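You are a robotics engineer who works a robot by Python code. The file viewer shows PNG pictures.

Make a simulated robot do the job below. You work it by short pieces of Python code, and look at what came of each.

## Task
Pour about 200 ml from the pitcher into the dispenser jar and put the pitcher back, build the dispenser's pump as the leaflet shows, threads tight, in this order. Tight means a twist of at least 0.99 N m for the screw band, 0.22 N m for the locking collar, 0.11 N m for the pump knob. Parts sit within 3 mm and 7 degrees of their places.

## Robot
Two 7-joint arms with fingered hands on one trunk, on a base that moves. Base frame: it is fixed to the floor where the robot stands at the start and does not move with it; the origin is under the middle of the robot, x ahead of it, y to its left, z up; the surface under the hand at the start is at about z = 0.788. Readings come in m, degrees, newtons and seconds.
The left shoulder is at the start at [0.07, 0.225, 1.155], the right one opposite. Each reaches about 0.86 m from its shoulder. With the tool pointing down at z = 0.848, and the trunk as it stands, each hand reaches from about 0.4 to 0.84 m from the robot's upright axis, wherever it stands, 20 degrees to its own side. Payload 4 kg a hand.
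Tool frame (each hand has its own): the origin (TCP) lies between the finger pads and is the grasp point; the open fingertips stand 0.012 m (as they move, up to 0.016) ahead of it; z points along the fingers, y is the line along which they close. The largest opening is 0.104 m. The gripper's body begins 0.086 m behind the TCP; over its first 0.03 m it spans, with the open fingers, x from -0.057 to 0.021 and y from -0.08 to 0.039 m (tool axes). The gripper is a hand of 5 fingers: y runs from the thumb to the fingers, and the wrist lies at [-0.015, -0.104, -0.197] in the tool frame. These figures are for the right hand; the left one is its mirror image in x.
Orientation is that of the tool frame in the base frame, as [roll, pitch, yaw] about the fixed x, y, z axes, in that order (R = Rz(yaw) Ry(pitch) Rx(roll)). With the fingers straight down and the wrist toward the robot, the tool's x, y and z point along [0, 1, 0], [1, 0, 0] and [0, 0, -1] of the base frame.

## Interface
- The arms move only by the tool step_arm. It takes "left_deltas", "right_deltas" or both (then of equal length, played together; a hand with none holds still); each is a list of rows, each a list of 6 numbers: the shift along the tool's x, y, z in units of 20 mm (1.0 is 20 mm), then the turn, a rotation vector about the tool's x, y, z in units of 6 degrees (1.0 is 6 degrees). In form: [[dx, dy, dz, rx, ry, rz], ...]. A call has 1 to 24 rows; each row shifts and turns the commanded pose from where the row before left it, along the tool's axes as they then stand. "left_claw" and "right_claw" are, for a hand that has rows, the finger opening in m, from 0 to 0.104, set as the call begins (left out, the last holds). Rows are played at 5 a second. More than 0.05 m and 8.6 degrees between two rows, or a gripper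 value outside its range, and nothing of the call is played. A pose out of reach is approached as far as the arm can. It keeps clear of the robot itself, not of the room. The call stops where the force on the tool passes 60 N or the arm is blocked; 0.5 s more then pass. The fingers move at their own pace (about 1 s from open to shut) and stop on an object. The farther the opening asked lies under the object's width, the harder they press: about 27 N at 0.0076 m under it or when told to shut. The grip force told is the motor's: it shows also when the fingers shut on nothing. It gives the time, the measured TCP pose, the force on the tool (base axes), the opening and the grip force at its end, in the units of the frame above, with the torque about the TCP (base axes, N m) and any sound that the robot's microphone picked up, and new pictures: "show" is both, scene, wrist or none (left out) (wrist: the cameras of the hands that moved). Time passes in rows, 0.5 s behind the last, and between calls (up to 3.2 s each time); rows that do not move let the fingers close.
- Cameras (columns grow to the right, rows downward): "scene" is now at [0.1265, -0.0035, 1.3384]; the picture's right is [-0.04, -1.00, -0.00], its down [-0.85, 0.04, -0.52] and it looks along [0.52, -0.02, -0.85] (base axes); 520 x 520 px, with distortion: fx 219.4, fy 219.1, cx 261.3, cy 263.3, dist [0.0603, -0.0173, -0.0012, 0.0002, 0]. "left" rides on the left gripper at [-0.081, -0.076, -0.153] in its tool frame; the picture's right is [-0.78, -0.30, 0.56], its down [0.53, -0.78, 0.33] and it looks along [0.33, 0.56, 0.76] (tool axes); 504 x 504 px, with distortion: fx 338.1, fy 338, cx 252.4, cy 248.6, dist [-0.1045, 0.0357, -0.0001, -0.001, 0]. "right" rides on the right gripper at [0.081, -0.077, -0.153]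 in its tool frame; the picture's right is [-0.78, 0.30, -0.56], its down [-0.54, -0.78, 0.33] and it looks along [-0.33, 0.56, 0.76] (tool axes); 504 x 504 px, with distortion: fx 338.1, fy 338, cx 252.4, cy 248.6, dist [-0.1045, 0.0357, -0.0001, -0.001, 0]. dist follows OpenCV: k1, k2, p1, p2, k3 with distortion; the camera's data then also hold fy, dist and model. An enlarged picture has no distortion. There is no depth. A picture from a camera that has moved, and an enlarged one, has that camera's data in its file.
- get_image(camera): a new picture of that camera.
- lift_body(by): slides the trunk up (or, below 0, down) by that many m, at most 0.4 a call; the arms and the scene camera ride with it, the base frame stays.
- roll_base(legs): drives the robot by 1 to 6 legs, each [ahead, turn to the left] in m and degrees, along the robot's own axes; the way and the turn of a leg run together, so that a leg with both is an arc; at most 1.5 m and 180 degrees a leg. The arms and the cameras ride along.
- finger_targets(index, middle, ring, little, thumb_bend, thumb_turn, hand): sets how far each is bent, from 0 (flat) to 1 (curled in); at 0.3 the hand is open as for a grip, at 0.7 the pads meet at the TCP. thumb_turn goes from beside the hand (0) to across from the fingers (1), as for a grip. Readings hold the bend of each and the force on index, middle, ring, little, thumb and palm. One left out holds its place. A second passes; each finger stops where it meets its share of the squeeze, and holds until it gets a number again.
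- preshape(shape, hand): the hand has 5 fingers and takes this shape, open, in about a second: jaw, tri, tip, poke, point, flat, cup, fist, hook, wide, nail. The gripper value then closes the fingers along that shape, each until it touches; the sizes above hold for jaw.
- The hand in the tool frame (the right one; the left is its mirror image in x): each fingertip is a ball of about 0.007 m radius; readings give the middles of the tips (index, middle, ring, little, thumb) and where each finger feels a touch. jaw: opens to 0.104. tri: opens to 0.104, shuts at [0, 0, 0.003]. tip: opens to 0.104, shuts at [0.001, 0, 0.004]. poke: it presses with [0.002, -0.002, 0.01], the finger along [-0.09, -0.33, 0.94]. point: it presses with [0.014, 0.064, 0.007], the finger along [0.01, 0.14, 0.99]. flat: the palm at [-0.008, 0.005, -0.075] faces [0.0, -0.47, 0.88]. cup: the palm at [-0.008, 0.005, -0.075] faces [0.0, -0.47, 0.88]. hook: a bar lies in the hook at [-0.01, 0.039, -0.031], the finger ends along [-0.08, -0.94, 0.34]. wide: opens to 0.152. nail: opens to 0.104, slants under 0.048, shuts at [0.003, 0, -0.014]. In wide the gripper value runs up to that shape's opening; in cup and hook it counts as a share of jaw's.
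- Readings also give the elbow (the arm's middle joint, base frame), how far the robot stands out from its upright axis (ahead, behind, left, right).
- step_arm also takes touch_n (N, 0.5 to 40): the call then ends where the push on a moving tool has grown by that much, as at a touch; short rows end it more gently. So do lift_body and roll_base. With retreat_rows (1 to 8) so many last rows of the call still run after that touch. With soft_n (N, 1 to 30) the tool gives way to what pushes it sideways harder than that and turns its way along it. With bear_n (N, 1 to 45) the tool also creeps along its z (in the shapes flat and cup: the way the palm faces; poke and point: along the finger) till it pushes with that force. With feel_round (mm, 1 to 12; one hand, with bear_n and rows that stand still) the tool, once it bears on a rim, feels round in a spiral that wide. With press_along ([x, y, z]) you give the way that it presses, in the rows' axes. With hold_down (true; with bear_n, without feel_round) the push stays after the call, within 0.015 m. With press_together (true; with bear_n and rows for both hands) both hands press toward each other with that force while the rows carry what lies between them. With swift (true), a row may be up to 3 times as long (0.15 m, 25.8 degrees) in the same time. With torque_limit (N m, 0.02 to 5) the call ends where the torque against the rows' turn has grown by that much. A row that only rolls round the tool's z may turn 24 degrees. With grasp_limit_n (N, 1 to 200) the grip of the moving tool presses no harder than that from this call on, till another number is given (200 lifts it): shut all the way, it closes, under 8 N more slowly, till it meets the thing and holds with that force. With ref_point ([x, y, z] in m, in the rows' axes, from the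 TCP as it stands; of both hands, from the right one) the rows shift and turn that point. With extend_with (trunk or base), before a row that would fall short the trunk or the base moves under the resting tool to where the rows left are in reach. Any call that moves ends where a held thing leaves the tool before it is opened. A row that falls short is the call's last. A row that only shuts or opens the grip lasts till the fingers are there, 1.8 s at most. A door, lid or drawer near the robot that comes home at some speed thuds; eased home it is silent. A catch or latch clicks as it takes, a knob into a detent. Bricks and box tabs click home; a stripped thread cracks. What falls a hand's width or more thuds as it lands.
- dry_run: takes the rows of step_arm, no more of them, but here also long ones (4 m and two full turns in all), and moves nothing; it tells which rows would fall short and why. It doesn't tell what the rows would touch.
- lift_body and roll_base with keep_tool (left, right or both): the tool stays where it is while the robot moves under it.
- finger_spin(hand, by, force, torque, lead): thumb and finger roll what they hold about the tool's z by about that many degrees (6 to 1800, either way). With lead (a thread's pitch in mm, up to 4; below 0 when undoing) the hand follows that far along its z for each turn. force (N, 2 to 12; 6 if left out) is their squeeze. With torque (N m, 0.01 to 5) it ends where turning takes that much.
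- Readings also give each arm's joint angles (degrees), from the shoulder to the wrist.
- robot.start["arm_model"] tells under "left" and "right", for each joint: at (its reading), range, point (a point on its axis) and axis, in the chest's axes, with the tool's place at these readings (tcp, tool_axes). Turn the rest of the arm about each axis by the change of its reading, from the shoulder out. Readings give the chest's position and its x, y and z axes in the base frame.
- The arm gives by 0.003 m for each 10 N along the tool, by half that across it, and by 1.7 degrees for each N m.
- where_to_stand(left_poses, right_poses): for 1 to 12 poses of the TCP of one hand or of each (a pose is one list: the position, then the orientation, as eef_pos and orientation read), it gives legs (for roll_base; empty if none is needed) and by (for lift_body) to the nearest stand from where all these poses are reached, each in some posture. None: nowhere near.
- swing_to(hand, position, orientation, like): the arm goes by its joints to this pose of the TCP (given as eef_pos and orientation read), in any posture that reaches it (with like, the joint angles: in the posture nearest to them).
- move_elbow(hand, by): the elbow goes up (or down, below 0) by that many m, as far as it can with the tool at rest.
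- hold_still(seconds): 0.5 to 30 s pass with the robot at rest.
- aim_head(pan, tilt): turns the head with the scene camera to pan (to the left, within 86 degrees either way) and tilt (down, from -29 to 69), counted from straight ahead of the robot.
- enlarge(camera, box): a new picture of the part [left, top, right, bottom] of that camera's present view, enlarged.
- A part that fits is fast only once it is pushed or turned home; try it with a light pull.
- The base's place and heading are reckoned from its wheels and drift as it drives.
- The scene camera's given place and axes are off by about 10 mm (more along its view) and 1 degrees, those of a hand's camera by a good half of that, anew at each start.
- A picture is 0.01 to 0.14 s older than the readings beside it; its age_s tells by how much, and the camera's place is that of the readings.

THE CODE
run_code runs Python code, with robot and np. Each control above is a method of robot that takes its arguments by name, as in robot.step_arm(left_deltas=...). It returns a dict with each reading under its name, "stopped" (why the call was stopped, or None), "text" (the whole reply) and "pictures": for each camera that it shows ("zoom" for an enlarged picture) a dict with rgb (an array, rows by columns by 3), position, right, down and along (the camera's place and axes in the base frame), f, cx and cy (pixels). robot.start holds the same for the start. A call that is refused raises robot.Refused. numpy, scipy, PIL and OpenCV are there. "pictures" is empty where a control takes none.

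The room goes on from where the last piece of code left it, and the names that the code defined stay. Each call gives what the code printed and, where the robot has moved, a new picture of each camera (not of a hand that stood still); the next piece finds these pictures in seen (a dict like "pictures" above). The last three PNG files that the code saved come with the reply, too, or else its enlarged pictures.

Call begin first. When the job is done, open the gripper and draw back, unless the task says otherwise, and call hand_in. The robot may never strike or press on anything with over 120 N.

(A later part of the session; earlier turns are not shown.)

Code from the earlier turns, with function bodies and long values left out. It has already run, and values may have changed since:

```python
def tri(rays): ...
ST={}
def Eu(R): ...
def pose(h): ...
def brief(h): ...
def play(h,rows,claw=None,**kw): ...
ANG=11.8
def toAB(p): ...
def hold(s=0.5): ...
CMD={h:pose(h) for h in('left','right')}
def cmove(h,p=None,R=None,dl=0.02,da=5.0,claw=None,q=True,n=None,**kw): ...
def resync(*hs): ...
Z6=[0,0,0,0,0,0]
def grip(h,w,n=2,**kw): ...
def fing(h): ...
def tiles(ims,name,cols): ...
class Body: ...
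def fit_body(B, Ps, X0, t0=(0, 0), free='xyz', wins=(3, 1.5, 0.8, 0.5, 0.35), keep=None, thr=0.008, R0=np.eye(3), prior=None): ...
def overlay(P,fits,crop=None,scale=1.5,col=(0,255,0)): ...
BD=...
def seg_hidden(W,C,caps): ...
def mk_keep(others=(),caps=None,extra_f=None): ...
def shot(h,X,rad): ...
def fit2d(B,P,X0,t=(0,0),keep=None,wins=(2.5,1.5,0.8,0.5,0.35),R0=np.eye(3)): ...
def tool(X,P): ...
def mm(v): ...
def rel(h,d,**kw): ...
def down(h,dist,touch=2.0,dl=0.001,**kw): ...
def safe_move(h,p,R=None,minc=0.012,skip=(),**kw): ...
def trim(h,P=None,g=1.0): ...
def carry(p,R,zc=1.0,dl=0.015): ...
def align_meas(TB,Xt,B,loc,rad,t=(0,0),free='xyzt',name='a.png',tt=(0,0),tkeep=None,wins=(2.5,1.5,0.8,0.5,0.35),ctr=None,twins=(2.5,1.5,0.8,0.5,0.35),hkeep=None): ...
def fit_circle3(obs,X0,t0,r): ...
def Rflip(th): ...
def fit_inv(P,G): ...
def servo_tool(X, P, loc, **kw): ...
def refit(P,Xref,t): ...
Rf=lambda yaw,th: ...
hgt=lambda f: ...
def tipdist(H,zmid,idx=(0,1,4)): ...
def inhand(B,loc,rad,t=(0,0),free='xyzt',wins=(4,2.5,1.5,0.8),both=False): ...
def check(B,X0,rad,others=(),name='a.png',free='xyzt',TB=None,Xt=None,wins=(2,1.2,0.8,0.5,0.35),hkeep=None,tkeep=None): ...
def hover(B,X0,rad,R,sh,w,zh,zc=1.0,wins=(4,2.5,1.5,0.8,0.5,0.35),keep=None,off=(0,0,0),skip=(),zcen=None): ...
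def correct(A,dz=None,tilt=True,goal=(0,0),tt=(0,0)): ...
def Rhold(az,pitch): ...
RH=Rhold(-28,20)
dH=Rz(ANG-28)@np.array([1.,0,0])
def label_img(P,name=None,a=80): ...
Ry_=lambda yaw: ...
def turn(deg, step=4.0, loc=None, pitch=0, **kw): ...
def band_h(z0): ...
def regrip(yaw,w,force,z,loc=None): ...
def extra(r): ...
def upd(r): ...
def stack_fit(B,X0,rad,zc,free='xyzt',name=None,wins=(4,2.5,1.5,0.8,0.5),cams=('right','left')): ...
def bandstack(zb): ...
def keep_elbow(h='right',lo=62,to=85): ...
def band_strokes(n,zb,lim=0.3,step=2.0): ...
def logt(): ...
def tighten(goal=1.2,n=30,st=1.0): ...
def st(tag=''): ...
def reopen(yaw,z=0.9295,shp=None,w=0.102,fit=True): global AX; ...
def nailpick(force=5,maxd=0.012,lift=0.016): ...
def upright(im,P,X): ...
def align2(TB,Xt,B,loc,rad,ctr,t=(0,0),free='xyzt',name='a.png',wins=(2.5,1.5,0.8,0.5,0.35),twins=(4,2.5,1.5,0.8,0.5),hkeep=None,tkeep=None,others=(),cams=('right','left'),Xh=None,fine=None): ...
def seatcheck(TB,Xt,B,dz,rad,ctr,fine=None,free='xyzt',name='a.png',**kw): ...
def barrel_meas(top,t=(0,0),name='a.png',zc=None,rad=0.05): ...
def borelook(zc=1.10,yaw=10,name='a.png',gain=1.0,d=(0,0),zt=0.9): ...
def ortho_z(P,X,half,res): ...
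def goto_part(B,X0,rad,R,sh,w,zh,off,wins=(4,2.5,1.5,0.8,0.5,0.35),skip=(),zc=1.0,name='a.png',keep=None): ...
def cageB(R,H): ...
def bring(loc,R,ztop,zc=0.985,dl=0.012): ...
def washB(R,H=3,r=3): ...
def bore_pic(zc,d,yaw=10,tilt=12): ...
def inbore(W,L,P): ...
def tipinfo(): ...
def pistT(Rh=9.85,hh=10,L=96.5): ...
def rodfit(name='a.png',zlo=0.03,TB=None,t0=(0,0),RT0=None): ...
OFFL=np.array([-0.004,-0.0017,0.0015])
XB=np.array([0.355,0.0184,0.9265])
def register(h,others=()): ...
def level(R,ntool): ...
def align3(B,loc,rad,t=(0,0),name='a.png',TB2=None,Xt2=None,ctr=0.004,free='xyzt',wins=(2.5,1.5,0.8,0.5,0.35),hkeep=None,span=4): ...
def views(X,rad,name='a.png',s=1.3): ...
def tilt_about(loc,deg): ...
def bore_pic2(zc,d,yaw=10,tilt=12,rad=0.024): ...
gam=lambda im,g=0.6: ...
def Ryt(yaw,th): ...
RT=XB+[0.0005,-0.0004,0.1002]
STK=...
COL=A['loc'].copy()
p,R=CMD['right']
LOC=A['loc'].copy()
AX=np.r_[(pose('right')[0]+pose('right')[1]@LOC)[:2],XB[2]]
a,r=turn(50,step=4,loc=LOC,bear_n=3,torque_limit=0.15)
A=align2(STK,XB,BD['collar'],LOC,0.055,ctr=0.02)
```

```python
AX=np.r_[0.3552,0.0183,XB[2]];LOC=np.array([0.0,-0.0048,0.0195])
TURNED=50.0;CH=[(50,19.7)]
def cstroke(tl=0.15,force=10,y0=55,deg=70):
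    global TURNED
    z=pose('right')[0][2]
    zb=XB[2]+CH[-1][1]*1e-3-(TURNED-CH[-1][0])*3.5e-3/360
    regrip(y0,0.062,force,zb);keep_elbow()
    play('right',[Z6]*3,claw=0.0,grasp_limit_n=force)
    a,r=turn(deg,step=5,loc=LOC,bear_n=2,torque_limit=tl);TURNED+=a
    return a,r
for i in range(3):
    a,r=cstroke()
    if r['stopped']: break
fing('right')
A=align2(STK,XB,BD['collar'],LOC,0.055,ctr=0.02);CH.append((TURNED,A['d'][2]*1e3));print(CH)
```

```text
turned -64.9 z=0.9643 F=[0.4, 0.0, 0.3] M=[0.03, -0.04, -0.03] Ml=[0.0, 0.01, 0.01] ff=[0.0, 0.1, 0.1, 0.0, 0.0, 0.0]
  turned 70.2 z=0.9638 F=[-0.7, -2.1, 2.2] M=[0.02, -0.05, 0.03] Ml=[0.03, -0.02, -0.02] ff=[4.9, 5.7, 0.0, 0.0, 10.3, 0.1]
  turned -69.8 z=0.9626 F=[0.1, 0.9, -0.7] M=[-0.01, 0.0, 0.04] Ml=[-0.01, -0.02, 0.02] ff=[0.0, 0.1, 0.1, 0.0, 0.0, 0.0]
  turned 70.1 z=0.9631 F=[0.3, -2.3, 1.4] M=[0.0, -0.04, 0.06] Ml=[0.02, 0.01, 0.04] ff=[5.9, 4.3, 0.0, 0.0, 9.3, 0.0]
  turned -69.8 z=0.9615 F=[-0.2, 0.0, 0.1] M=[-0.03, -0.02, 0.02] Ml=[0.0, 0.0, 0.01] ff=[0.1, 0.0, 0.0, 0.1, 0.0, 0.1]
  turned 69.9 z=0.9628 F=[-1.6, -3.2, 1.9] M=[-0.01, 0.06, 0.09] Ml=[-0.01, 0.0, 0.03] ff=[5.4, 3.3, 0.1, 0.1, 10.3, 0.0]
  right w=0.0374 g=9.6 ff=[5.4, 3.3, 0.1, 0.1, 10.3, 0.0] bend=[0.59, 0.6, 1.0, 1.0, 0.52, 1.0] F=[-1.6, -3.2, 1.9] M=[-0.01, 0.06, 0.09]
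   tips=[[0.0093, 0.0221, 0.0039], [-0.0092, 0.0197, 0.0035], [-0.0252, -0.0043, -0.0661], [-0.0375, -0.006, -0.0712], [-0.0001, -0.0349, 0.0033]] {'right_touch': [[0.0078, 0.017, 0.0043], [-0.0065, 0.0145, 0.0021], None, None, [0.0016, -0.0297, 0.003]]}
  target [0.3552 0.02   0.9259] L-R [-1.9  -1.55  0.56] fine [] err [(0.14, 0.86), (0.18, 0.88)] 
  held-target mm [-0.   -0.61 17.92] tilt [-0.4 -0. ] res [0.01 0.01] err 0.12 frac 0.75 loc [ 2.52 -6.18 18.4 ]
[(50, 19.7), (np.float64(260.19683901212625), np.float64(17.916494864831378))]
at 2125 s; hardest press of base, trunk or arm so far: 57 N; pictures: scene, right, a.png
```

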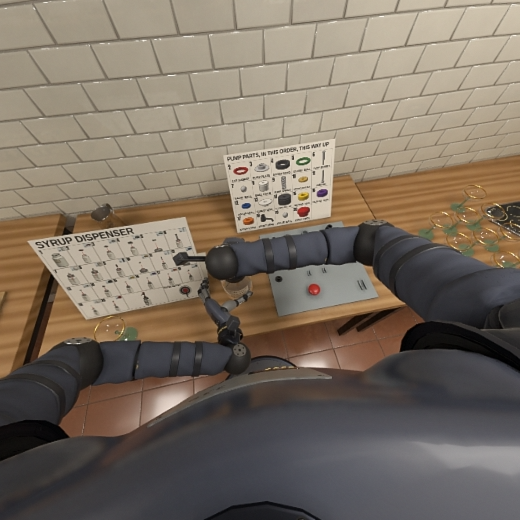

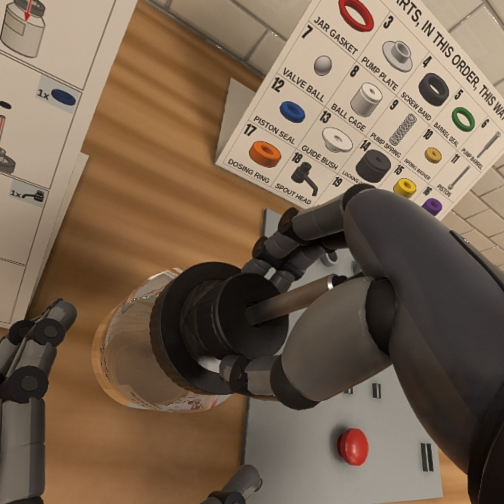

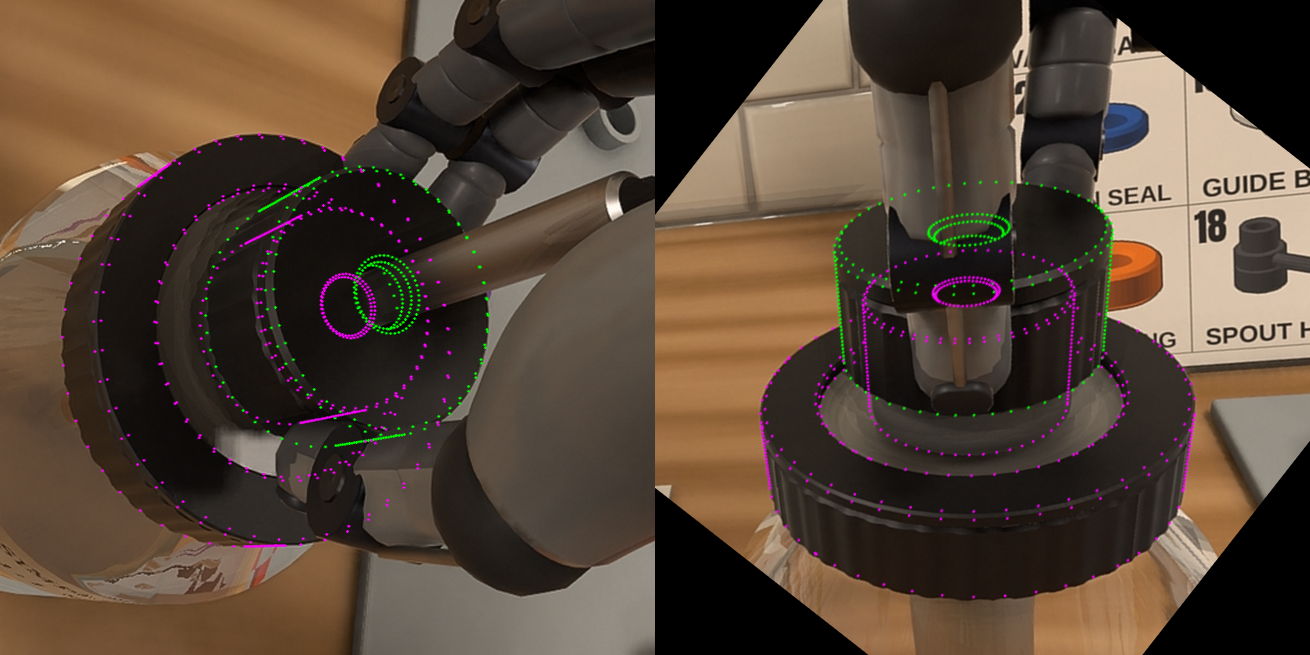

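```python
p,R=pose('right');print(mm(p+R@LOC-AX),mm(CMD['right'][0]-p))
play('right',[Z6]*3,claw=0.064);resync('right')
cur=Eu(CMD['right'][1])[2]-90-ANG;turn(cur-30,step=7,loc=LOC);keep_elbow()
print(pose('left'),RH,dH,ST['left_shape'],ST['left_gripper_width'])
CST=Body([(5.5,0),(30,-10),(40.5,-10),(41,-9.3),(41,8),(40,9),(29.7,9),(29,8.3),(29,6),(19,6),(19,15),(5.5,15)])
hold();Ps=[shot(h,XB+[0,0,0.012],0.055) for h in('right','left')]
Hc=dict(B=BD['collar'],X=XB+[0,0,0.0179],R=np.eye(3))
kp=mk_keep([Hc])
for P in Ps:
    g=fit2d(STK,P,XB+(OFFL if P['h']=='left' else 0),keep=kp,wins=(4,2.5,1.5,0.8,0.5));g=fit_body(STK,[P],g['X'],free='xyz',keep=kp,wins=(2,1.2,0.8,0.5,0.35));print(P['h'],g['X'],g['err'],g['frac'])
JL=g['X'].copy()
```

```text
[ 1.02 -1.12 16.53] [-1.12  1.25  0.2 ]
  turned -45.2 z=0.9617 F=[-0.1, -0.9, 0.1] M=[-0.03, 0.01, 0.01] Ml=[-0.03, 0.02, -0.01] ff=[0.0, 0.0, 0.1, 0.0, 0.0, 0.0]
(array([0.3051, 0.0354, 0.9171]), array([[-0.3232,  0.3069,  0.8952],
       [ 0.1013,  0.9517, -0.2897],
       [-0.9409, -0.003 , -0.3387]])) [[-0.3284  0.279   0.9024]
 [ 0.0954  0.9603 -0.2622]
 [-0.9397  0.     -0.342 ]] [ 0.9603 -0.279   0.    ] wide 0.1318
right [0.3546 0.0187 0.9259] 0.12110118142897675 0.7785234899328859
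left [0.3526 0.017  0.9266] 0.16146779784747928 0.8689655172413793
at 2130 s; hardest press of base, trunk or arm so far: 57 N; pictures: scene, right, 1704_zoom.png, 1705_zoom.png
```

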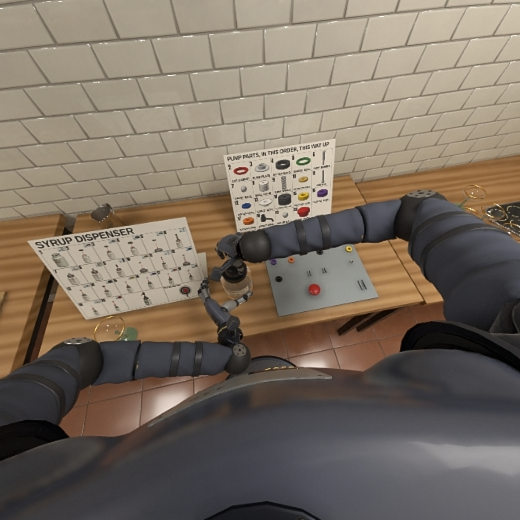

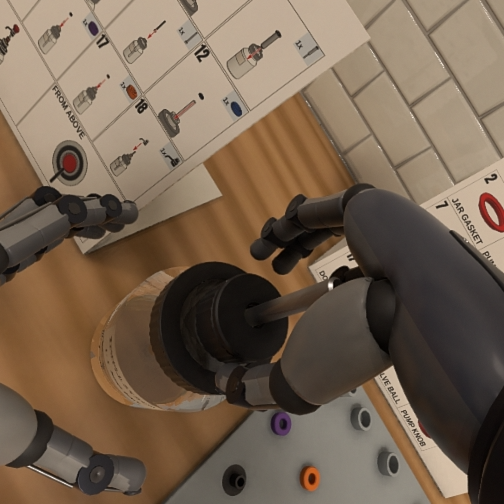

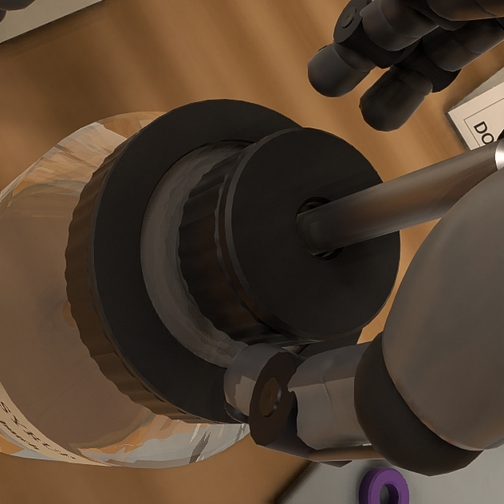

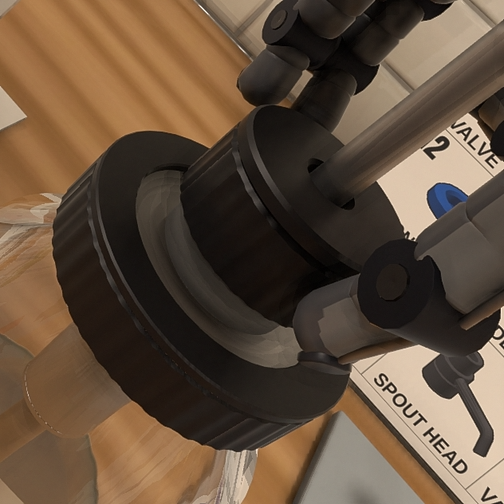

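```python
resync('left')
pb=np.r_[JL[:2],0.856]-0.05*dH
cmove('left',pb,RH,dl=0.008,da=2)
r=cmove('left',np.r_[JL[:2],0.856]-0.001*dH,RH,dl=0.004,touch_n=4);print(extra(r))
brief('left')
grip('left',0.0,6,grasp_limit_n=200);brief('left')
hold();P=shot('right',XB+[0,0,0.012],0.055)
g=fit2d(STK,P,XB,keep=kp,wins=(4,2.5,1.5,0.8,0.5));g=fit_body(STK,[P],g['X'],free='xyz',keep=kp,wins=(2,1.2,0.8,0.5,0.35));print(g['X'],g['err'],g['frac'])
tiles([overlay(P,[dict(B=STK,X=g['X'],R=np.eye(3))],scale=1.3)],'a.png',1)
```

```text
[]
left: t=2135.0 p=[0.3531 0.0164 0.8577] o=[-179.4, 70.0, 164.1] F=[0.5, -0.4, -0.4] M=[-0.02, -0.04, 0.01] w=0.1318 g=0.1 ff=[0.0, 0.1, 0.0, 0.1, 0.0, 0.0] q=[29.7, 10.3, -106.1, 74.0, -40.2, -91.3, -159.7] el=[0.0832, 0.2226, 1.0837]
  left w=0.0975 g=26.5 ff=[27.3, 10.0, 3.0, 0.0, 33.7, 0.0] bend=[0.27, 0.31, 0.33, 0.36, 0.35, 0.97] F=[-2.8, 1.3, -0.2] M=[0.02, -0.13, 0.04]
   tips=[[-0.0061, 0.0631, 0.0013], [0.0119, 0.0571, 0.0037], [0.0278, 0.0563, 0.0011], [0.0428, 0.0519, -0.0158], [-0.0004, -0.0561, 0.0019]] {'left_touch': [[-0.0075, 0.0483, -0.024], [0.0111, 0.053, 0.0027], [0.0272, 0.0513, 0.0026], None, [-0.0018, -0.0475, -0.0178]]}
left: t=2137.8 p=[0.3505 0.0183 0.8578] o=[179.3, 70.4, 163.3] F=[-2.8, 1.3, -0.2] M=[0.02, -0.13, 0.04] w=0.0975 g=26.5 ff=[27.3, 10.0, 3.0, 0.0, 33.7, 0.0] q=[29.6, 10.2, -106.3, 73.7, -40.6, -91.8, -159.4] el=[0.0793, 0.2179, 1.0864]
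[0.3547 0.0186 0.9259] 0.10769069633014856 0.7651006711409396
at 2138 s; hardest press of base, trunk or arm so far: 57 N; pictures: scene, left, a.png
```

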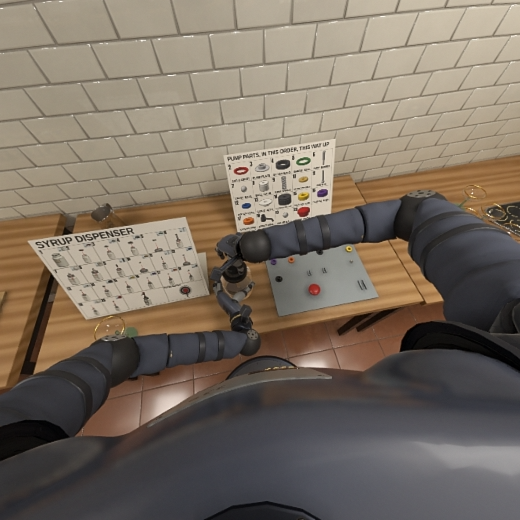

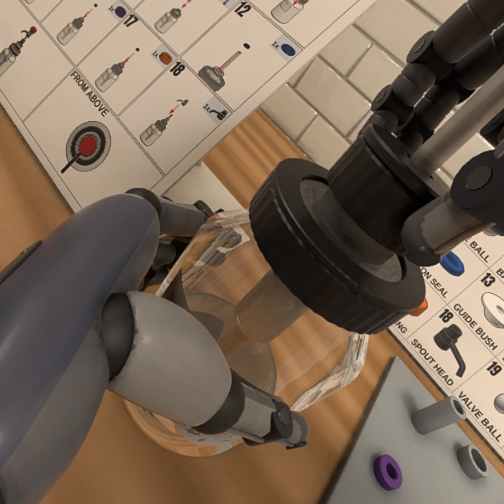

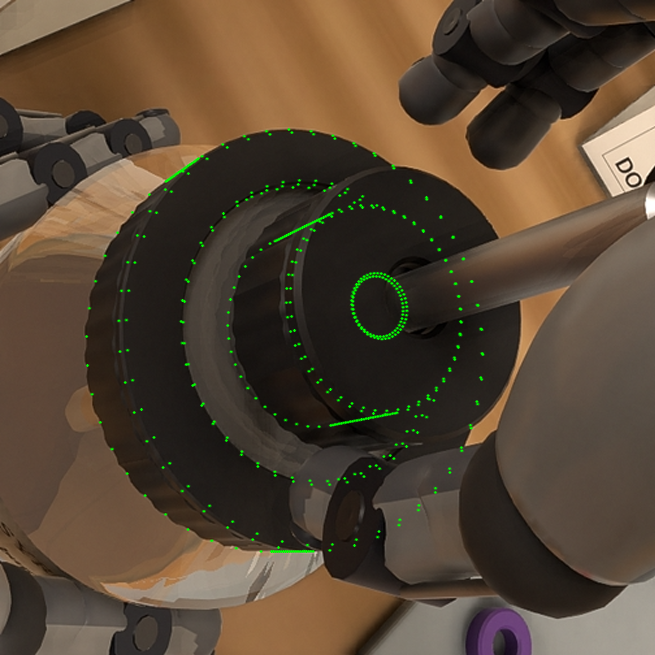

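```python
AX=np.r_[0.3549,0.0185,XB[2]];LOC=np.array([0.0,-0.0045,0.0205])
def cstroke(tl=0.15,force=10,y0=55,deg=70):
    global TURNED
    zb=XB[2]-0.0005+CH[-1][1]*1e-3-(TURNED-CH[-1][0])*3e-3/360
    regrip(y0,0.064,force,zb);keep_elbow()
    play('right',[Z6]*3,claw=0.0,grasp_limit_n=force)
    a,r=turn(deg,step=5,loc=LOC,pitch=0.003,torque_limit=tl);TURNED+=a
    return a,r
for i in range(4):
    a,r=cstroke()
    if r['stopped']: break
fing('right')
A=align2(STK,XB,BD['collar'],LOC,0.055,ctr=0.02);CH.append((TURNED,A['d'][2]*1e3));print(CH)
```

```text
turned -25.0 z=0.9623 F=[0.1, -0.1, 0.3] M=[0.03, 0.01, 0.02] Ml=[-0.08, -0.17, 0.02] ff=[0.1, 0.1, 0.1, 0.0, 0.1, 0.0]
  turned 69.7 z=0.9651 F=[3.1, -0.6, 0.8] M=[0.03, -0.04, 0.05] Ml=[0.09, -0.16, -0.07] ff=[6.2, 5.0, 0.0, 0.0, 7.9, 0.0]
  turned -69.6 z=0.9639 F=[0.2, -0.1, -0.4] M=[0.03, 0.03, -0.01] Ml=[0.02, -0.1, 0.01] ff=[0.0, 0.0, 0.0, 0.0, 0.0, 0.0]
  turned 69.9 z=0.9633 F=[3.1, -1.6, 0.5] M=[0.01, -0.03, 0.05] Ml=[0.03, -0.13, 0.0] ff=[4.2, 6.5, 0.1, 0.1, 7.8, 0.0]
  turned -69.9 z=0.9641 F=[-0.4, 0.3, -0.4] M=[0.01, -0.02, 0.0] Ml=[0.0, -0.16, 0.0] ff=[0.0, 0.0, 0.0, 0.0, 0.0, 0.0]
  turned 70.2 z=0.9632 F=[4.8, -2.8, -0.2] M=[0.0, -0.07, 0.02] Ml=[0.1, -0.15, -0.07] ff=[6.4, 7.4, 0.0, 0.1, 8.6, 0.0]
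  turned -70.4 z=0.9637 F=[-0.4, 0.2, 0.7] M=[-0.02, -0.01, 0.0] Ml=[0.04, -0.07, -0.08] ff=[0.1, 0.0, 0.0, 0.1, 0.1, 0.0]
  turned 70.1 z=0.9645 F=[4.3, -1.9, -0.3] M=[-0.02, -0.04, 0.06] Ml=[0.07, -0.04, 0.01] ff=[5.5, 7.9, 0.1, 0.1, 8.8, 0.1]
  right w=0.0352 g=10.5 ff=[5.5, 7.9, 0.1, 0.1, 8.8, 0.1] bend=[0.6, 0.6, 1.0, 1.0, 0.5, 1.0] F=[4.3, -1.9, -0.3] M=[-0.02, -0.04, 0.06]
   tips=[[0.01, 0.0195, 0.0037], [-0.0092, 0.0185, 0.0061], [-0.0252, -0.0031, -0.0657], [-0.0366, -0.0061, -0.0709], [0.0, -0.0366, 0.0024]] {'right_touch': [[0.0068, 0.0153, 0.0061], [-0.0075, 0.0147, 0.0048], None, None, [0.0015, -0.0314, 0.0038]]}
  target [0.3565 0.0151 0.9261] L-R [-1.06 -1.58  0.39] fine [] err [(0.11, 0.84), (0.23, 0.85)] 
  held-target mm [ 1.56 -0.16 17.4 ] tilt [ 0.7 -1.7] res [0.69 0.69] err 0.18 frac 0.44 loc [-0.74 -6.33 20.71]
[(50, 19.7), (np.float64(260.19683901212625), np.float64(17.916494864831378)), (np.float64(540.0976494525473), np.float64(17.401436041877716))]
at 2177 s; hardest press of base, trunk or arm so far: 57 N; pictures: scene, right, a.png
```

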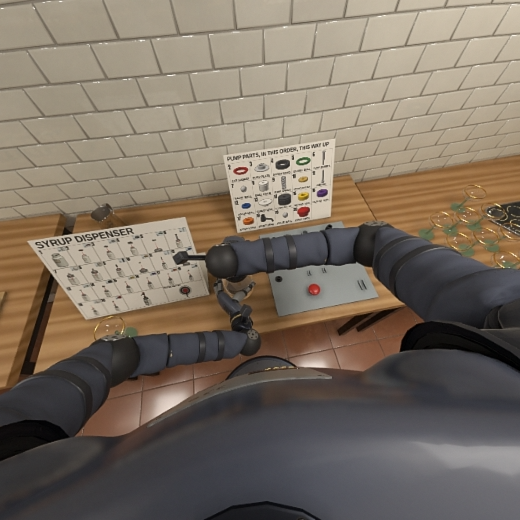

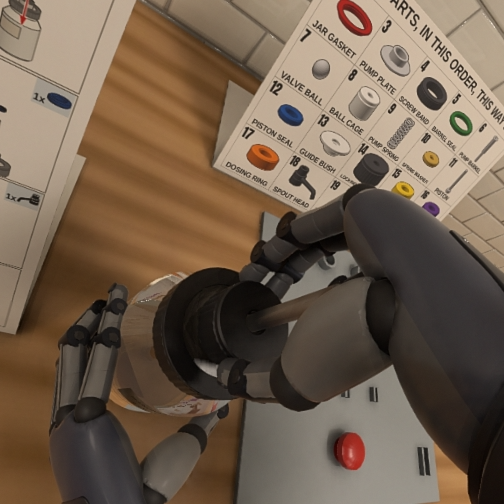

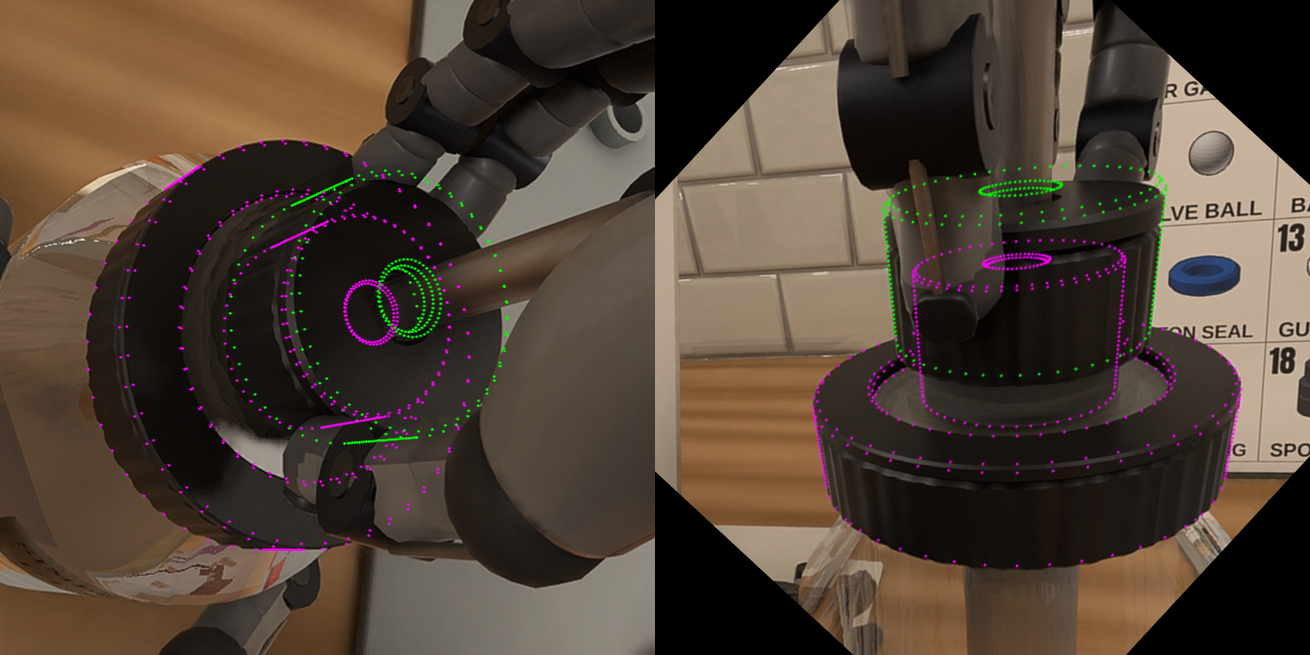

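```python
play('right',[Z6]*3,claw=0.066);resync('right')
cur=Eu(CMD['right'][1])[2]-90-ANG;turn(cur-35,step=7,loc=LOC);keep_elbow()
def collar_meas(h0,name='a.png'):
    global XB,AX,RT
    hold();Ps=[shot(h,XB+[0,0,0.02],0.055) for h in('right','left')];out=[];ims=[]
    for P in Ps:
        Hc=dict(B=BD['collar'],X=XB+[0,0,h0*1e-3],R=np.eye(3));kp=mk_keep([Hc])
        g=fit2d(STK,P,XB+(OFFL*0.5 if P['h']=='left' else 0),keep=kp,wins=(4,2.5,1.5,0.8,0.5));g=fit_body(STK,[P],g['X'],free='xyz',keep=kp,wins=(2,1.2,0.8,0.5,0.35))
        C=[]
        for dz in(-2,-1,0,1,2):
            try:
                c=fit2d(BD['collar'],P,g['X']+[0,-0.0006,(h0+dz)*1e-3],wins=(1.0,0.6,0.35),keep=mk_keep([]));C.append((c['frac']-c['err'],c))
            except Exception as e: pass
        c=max(C,key=lambda x:x[0])[1];out.append((P,g,c))
        im=overlay(P,[dict(B=BD['collar'],X=c['X'],R=np.eye(3)),dict(B=STK,X=g['X'],R=np.eye(3))],scale=1.3);ims.append(im if P['h']=='right' else upright(im,P,XB))
    Xc,res=tri([(P['position']+out[0][1]['X']-g['X'],(c['X']-P['position'])/np.linalg.norm(c['X']-P['position'])) for P,g,c in out])
    X=out[0][1]['X'];print('axis',X,'L-R',mm(out[1][1]['X']-X),'collar-axis',mm(Xc-X),'res',mm(res),[(round(float(c['frac']),2),round(float(c['err']),2)) for P,g,c in out])
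    XB=np.r_[X[:2],XB[2]];AX=XB+[0,-0.0003,0];RT=XB+[0.0003,-0.0005,0.1002]
    tiles(ims,name,2);return (Xc-X)[2]*1e3
XB=np.r_[0.3565,0.0155,XB[2]]
h=collar_meas(15.6);CH[-1]=(TURNED,h);brief('left')
```

```text
turned -49.7 z=0.9641 F=[-0.8, 0.4, -0.2] M=[0.01, 0.01, 0.05] Ml=[0.05, -0.05, -0.01] ff=[0.0, 0.1, 0.1, 0.1, 0.1, 0.1]
axis [0.3567 0.0153 0.926 ] L-R [-0.93 -1.68  0.34] collar-axis [-0.44 -0.77 15.85] res [0.09 0.09] [(0.74, 0.13), (0.79, 0.06)]
left: t=2183.0 p=[0.3515 0.0169 0.8585] o=[179.4, 70.1, 163.0] F=[-3.6, -1.8, 2.7] M=[0.07, -0.04, 0.04] w=0.099 g=27.5 ff=[18.7, 9.1, 4.0, 0.1, 34.6, 0.0] q=[29.6, 10.1, -106.2, 73.7, -40.5, -91.6, -159.6] el=[0.0818, 0.2216, 1.0876]
at 2183 s; hardest press of base, trunk or arm so far: 57 N; pictures: scene, right, a.png
```

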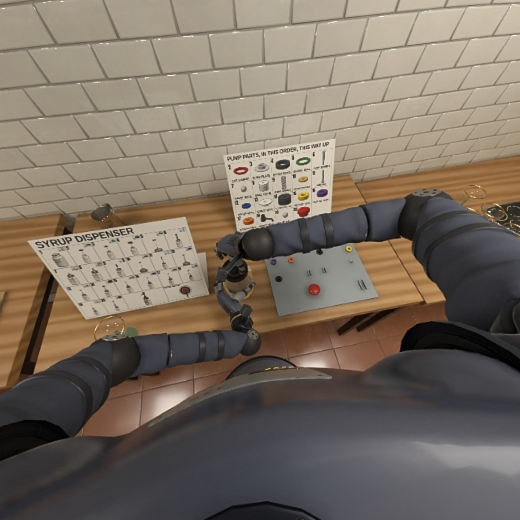

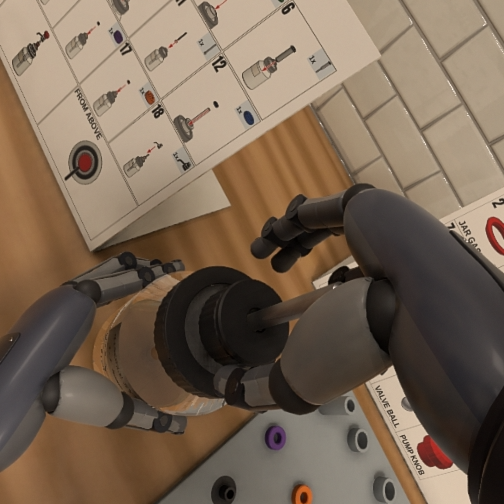

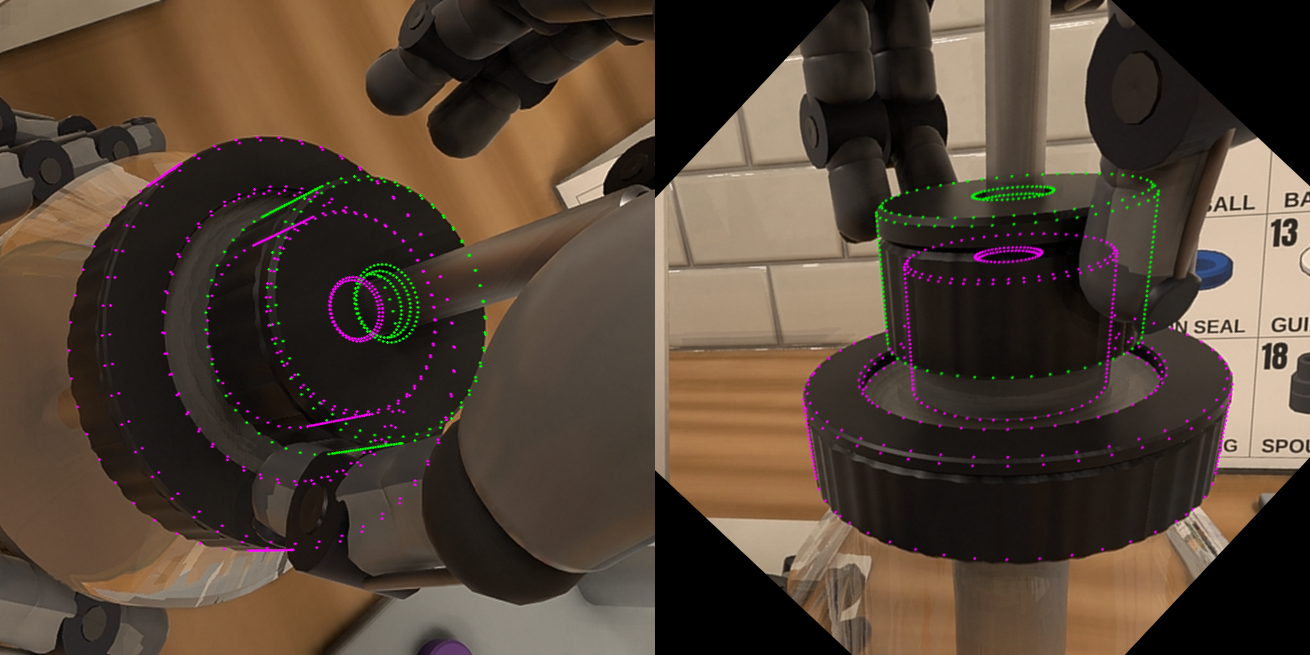

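```python
def cstroke(tl=0.15,force=10,y0=55,deg=70):
    global TURNED
    zb=XB[2]-0.0015+CH[-1][1]*1e-3-(TURNED-CH[-1][0])*3e-3/360
    regrip(y0,0.066,force,zb);keep_elbow()
    play('right',[Z6]*3,claw=0.0,grasp_limit_n=force)
    a,r=turn(deg,step=5,loc=LOC,pitch=0.003,torque_limit=tl);TURNED+=a
    return a,r
def openback(yaw=35):
    play('right',[Z6]*3,claw=0.066);resync('right')
    cur=Eu(CMD['right'][1])[2]-90-ANG;turn(cur-yaw,step=7,loc=LOC);keep_elbow()
for i in range(4):
    a,r=cstroke()
    if r['stopped']: break
fing('right');openback()
h=collar_meas(CH[-1][1]-(TURNED-CH[-1][0])*3/360);CH.append((TURNED,h));brief('left')
```

```text
turned -20.2 z=0.9640 F=[1.1, 0.1, -0.3] M=[-0.02, 0.02, 0.03] Ml=[0.14, -0.08, -0.03] ff=[0.0, 0.1, 0.0, 0.0, 0.0, 0.0]
  turned 70.0 z=0.9599 F=[5.8, 2.7, 0.2] M=[0.01, -0.06, 0.05] Ml=[0.07, -0.07, -0.06] ff=[6.1, 8.1, 0.0, 0.0, 8.3, 0.0]
  turned -70.4 z=0.9609 F=[0.1, -0.2, -0.8] M=[0.01, 0.0, 0.02] Ml=[0.1, -0.06, -0.05] ff=[0.0, 0.1, 0.1, 0.0, 0.0, 0.0]
  turned 70.0 z=0.9603 F=[4.7, 1.6, -1.1] M=[-0.01, 0.01, 0.06] Ml=[0.16, -0.09, -0.08] ff=[5.9, 7.3, 0.1, 0.0, 7.8, 0.0]
  turned -69.9 z=0.9583 F=[0.7, -0.7, -0.3] M=[0.03, 0.0, 0.0] Ml=[0.04, -0.07, -0.03] ff=[0.1, 0.1, 0.0, 0.0, 0.1, 0.0]
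  turned 70.0 z=0.9590 F=[4.4, 1.0, -0.1] M=[0.06, -0.05, 0.04] Ml=[0.08, -0.1, -0.03] ff=[6.2, 5.7, 0.0, 0.0, 7.8, 0.0]
  turned -70.2 z=0.9594 F=[0.2, 0.0, -0.6] M=[0.02, 0.01, -0.02] Ml=[0.05, -0.1, -0.07] ff=[0.0, 0.0, 0.0, 0.0, 0.0, 0.0]
  turned 70.0 z=0.9599 F=[4.9, -0.9, 0.3] M=[-0.01, 0.0, 0.06] Ml=[0.02, -0.07, -0.04] ff=[5.0, 7.6, 0.1, 0.1, 8.2, 0.0]
  right w=0.0367 g=10.2 ff=[5.0, 7.6, 0.1, 0.1, 8.2, 0.0] bend=[0.59, 0.58, 1.0, 1.0, 0.53, 1.0] F=[4.9, -0.9, 0.3] M=[-0.01, 0.0, 0.06]
   tips=[[0.0086, 0.0201, 0.0045], [-0.0098, 0.0235, 0.0034], [-0.0252, -0.0051, -0.0647], [-0.0359, -0.0056, -0.07], [-0.0002, -0.0335, 0.0024]] {'right_touch': [[0.0085, 0.0165, 0.0035], [-0.0076, 0.0182, 0.0037], None, None, [-0.0002, -0.0297, 0.0034]]}
  turned -51.2 z=0.9601 F=[0.0, 0.1, 0.0] M=[0.02, 0.02, -0.01] Ml=[0.05, -0.03, -0.07] ff=[0.0, 0.0, 0.1, 0.0, 0.0, 0.0]
axis [0.3596 0.0151 0.9265] L-R [-2.83 -3.02 -0.01] collar-axis [-0.45 -0.72 13.45] res [0.09 0.09] [(0.73, 0.1), (0.77, 0.06)]
left: t=2229.5 p=[0.3523 0.0157 0.8574] o=[179.7, 70.1, 163.2] F=[-2.1, -0.9, 1.6] M=[0.05, -0.06, -0.1] w=0.0984 g=27.7 ff=[20.0, 8.0, 3.2, 0.0, 33.5, 0.1] q=[29.6, 10.2, -106.3, 73.7, -40.5, -91.5, -159.5] el=[0.081, 0.2204, 1.0838]
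at 2229 s; hardest press of base, trunk or arm so far: 57 N; pictures: scene, right, a.png
```

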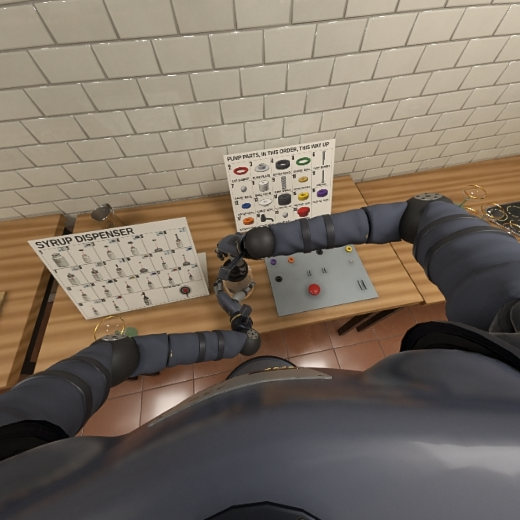

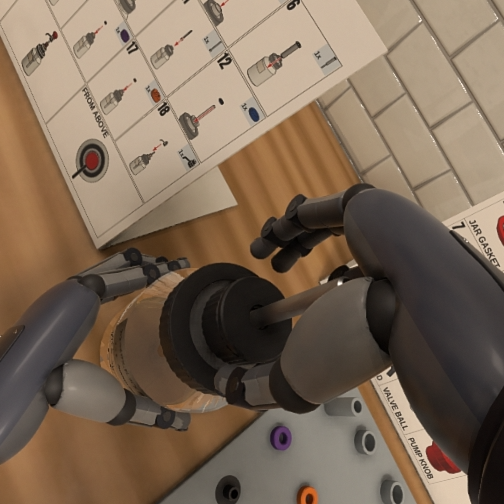

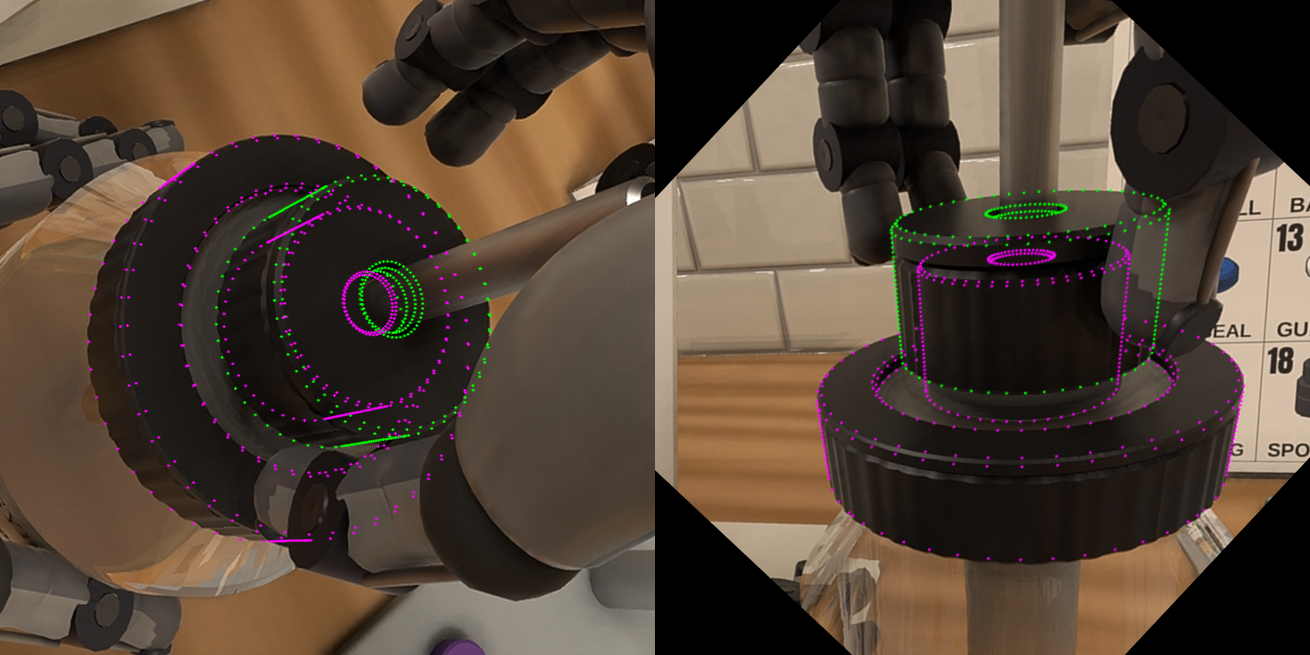

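```python
AX=XB+[-0.0003,-0.0006,0]
for i in range(4):
    a,r=cstroke()
    if r['stopped']: break
fing('right');openback()
h=collar_meas(CH[-1][1]-(TURNED-CH[-1][0])*3/360);CH.append((TURNED,h));brief('left');print(toAB(XB))
```

```text
turned -19.9 z=0.9599 F=[-0.5, 0.6, -0.7] M=[0.01, 0.0, 0.0] Ml=[0.02, -0.05, -0.08] ff=[0.1, 0.0, 0.1, 0.0, 0.1, 0.1]
  turned 70.1 z=0.9603 F=[1.3, 2.3, 0.0] M=[0.01, -0.06, 0.01] Ml=[0.03, -0.08, -0.05] ff=[4.8, 5.5, 0.0, 0.1, 8.6, 0.0]
  turned -70.4 z=0.9602 F=[0.0, 0.0, -0.5] M=[-0.01, -0.01, -0.02] Ml=[0.04, -0.08, -0.02] ff=[0.0, 0.1, 0.0, 0.0, 0.0, 0.1]
  turned 70.3 z=0.9606 F=[1.4, 3.0, -0.6] M=[-0.02, 0.01, 0.03] Ml=[0.06, -0.09, -0.05] ff=[5.6, 5.5, 0.0, 0.0, 9.7, 0.0]
  turned -70.0 z=0.9599 F=[-0.2, 0.9, 0.4] M=[-0.03, -0.03, 0.0] Ml=[0.03, -0.06, -0.02] ff=[0.0, 0.0, 0.1, 0.0, 0.0, 0.1]
  turned 69.7 z=0.9614 F=[0.2, 1.0, 0.5] M=[-0.02, 0.01, 0.04] Ml=[0.04, -0.08, -0.04] ff=[5.3, 5.1, 0.0, 0.0, 9.5, 0.0]
  turned -70.2 z=0.9595 F=[-0.6, -0.6, 0.1] M=[0.0, -0.01, -0.04] Ml=[0.04, -0.04, -0.06] ff=[0.1, 0.0, 0.0, 0.0, 0.1, 0.0]
  ! ['stopped in row 9 (right hand): the torque grew by the amount asked; the commanded pose is now the measured one']
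  turned 37.3 z=0.9613 F=[0.0, 0.6, 0.2] M=[-0.07, 0.04, 0.16] Ml=[-0.02, -0.08, -0.07] ff=[5.5, 6.1, 0.0, 0.0, 10.5, 0.0]
  right w=0.0379 g=10.2 ff=[5.5, 6.1, 0.0, 0.0, 10.5, 0.0] bend=[0.58, 0.58, 1.0, 1.0, 0.53, 1.0] F=[0.0, 0.6, 0.2] M=[-0.07, 0.04, 0.16]
   tips=[[0.0088, 0.0221, 0.0037], [-0.0095, 0.0223, 0.0034], [-0.0249, -0.0036, -0.0651], [-0.0361, -0.0058, -0.0696], [0.0007, -0.0337, 0.0031]] {'right_touch': [[0.0083, 0.0179, 0.0022], [-0.0077, 0.0179, 0.0045], None, None, [-0.0005, -0.0292, 0.0042]]}
  turned -16.9 z=0.9599 F=[0.0, -0.1, 0.1] M=[0.03, 0.02, -0.01] Ml=[0.01, -0.08, -0.09] ff=[0.0, 0.0, 0.0, 0.0, 0.1, 0.1]
axis [0.36   0.0152 0.9263] L-R [-1.89 -1.45  0.88] collar-axis [-0.52 -0.71 11.54] res [0.08 0.08] [(0.76, 0.1), (0.76, 0.06)]
left: t=2269.0 p=[0.3528 0.0175 0.8579] o=[179.3, 70.3, 162.7] F=[-0.7, 0.6, 0.4] M=[0.01, -0.07, -0.08] w=0.0979 g=26.6 ff=[18.7, 8.5, 3.5, 0.0, 31.9, 0.1] q=[29.7, 10.3, -106.4, 73.8, -40.7, -91.4, -159.5] el=[0.0818, 0.224, 1.0849]
[ 0.3555 -0.0588  0.9265]
at 2269 s; hardest press of base, trunk or arm so far: 57 N; pictures: scene, a.png
```

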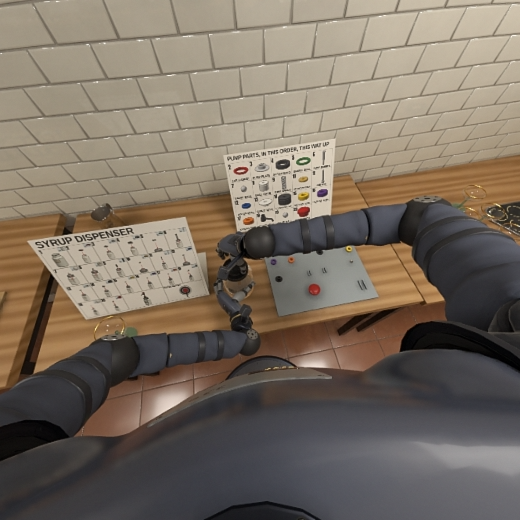

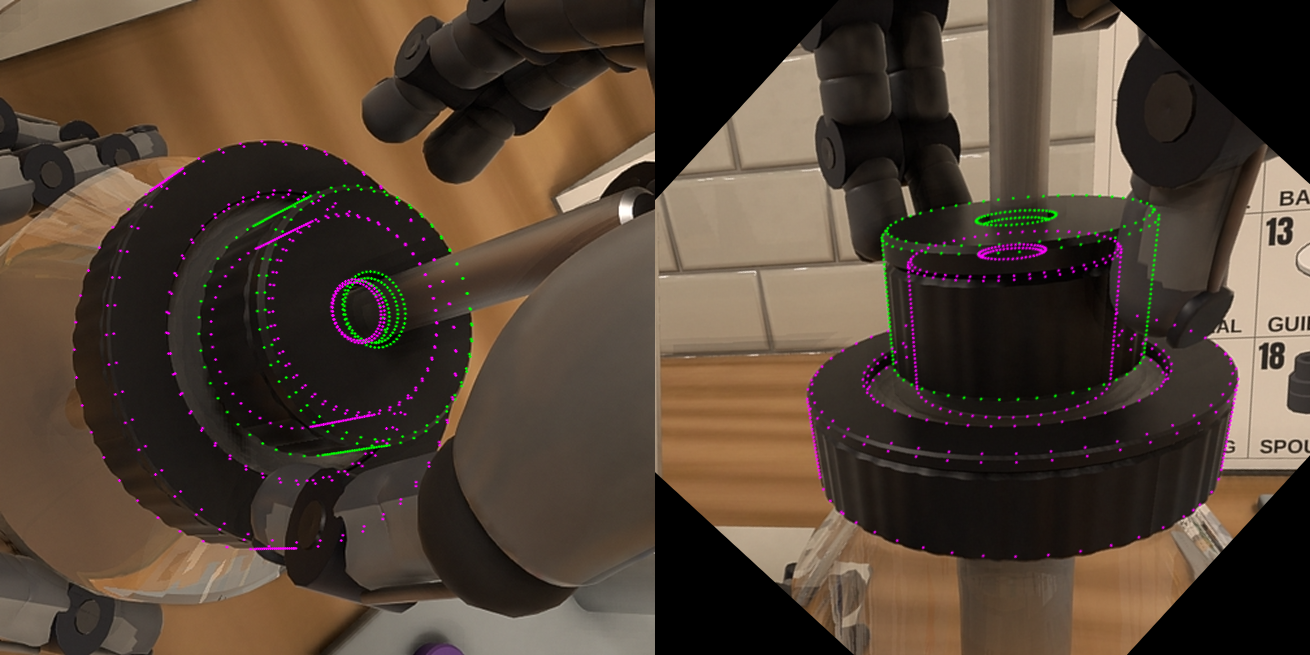

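```python
def tq(s=0.6):
    r=upd(robot.hold_still(seconds=s));p,R=pose('right');F=np.array(ST['right_wrist_force']);M=np.array(ST['right_moment'])
    rr=np.r_[AX[:2]-p[:2],0];pl=pose('left')[0];Fl=np.array(ST['left_wrist_force']);rl=np.r_[AX[:2]-pl[:2],0]
    return round(float(M[2]-np.cross(rr,F)[2]),3),round(float(ST['left_moment'][2]-np.cross(rl,Fl)[2]),3),round(float(Eu(R)[2]-90-ANG),1),extra(r)
AX=XB+[-0.0004,-0.0005,0]
regrip(45,0.066,15,XB[2]-0.0015+0.0115);keep_elbow()
print('free',[tq() for i in range(3)])
play('right',[Z6]*3,claw=0.0,grasp_limit_n=16);fing('right');print('gripped',tq())
a,r=turn(20,step=2,loc=LOC,pitch=0.003,torque_limit=0.17);print(tq())
```

```text
  turned -9.9 z=0.9601 F=[-0.2, 0.2, -0.5] M=[0.03, 0.04, 0.02] Ml=[-0.02, -0.03, -0.04] ff=[0.1, 0.0, 0.0, 0.1, 0.0, 0.0]
free [(0.0, -0.035, 44.8, []), (-0.023, -0.069, 44.8, []), (0.01, -0.057, 44.8, [])]
  right w=0.0364 g=15.9 ff=[9.4, 8.0, 0.0, 0.0, 15.3, 0.1] bend=[0.6, 0.6, 1.0, 1.0, 0.53, 1.0] F=[0.8, 1.9, -0.4] M=[0.01, -0.01, 0.03]
   tips=[[0.0092, 0.0201, 0.0036], [-0.0089, 0.0207, 0.004], [-0.024, -0.0071, -0.0625], [-0.0362, -0.0071, -0.0667], [-0.0003, -0.0347, 0.0025]] {'right_touch': [[0.0077, 0.0166, 0.0042], [-0.0076, 0.0162, 0.0042], None, None, [0.0003, -0.0294, 0.0028]]}
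gripped (0.052, -0.055, 44.9, [])
  ! ['stopped in row 5 (right hand): the torque grew by the amount asked; the commanded pose is now the measured one']
  turned 7.2 z=0.9549 F=[1.3, 0.4, 0.4] M=[0.03, -0.05, 0.18] Ml=[0.0, -0.11, -0.09] ff=[9.0, 8.3, 0.0, 0.1, 16.7, 0.0]
(0.262, -0.137, 37.7, [])
at 2279 s; hardest press of base, trunk or arm so far: 57 N; pictures: scene, right
```

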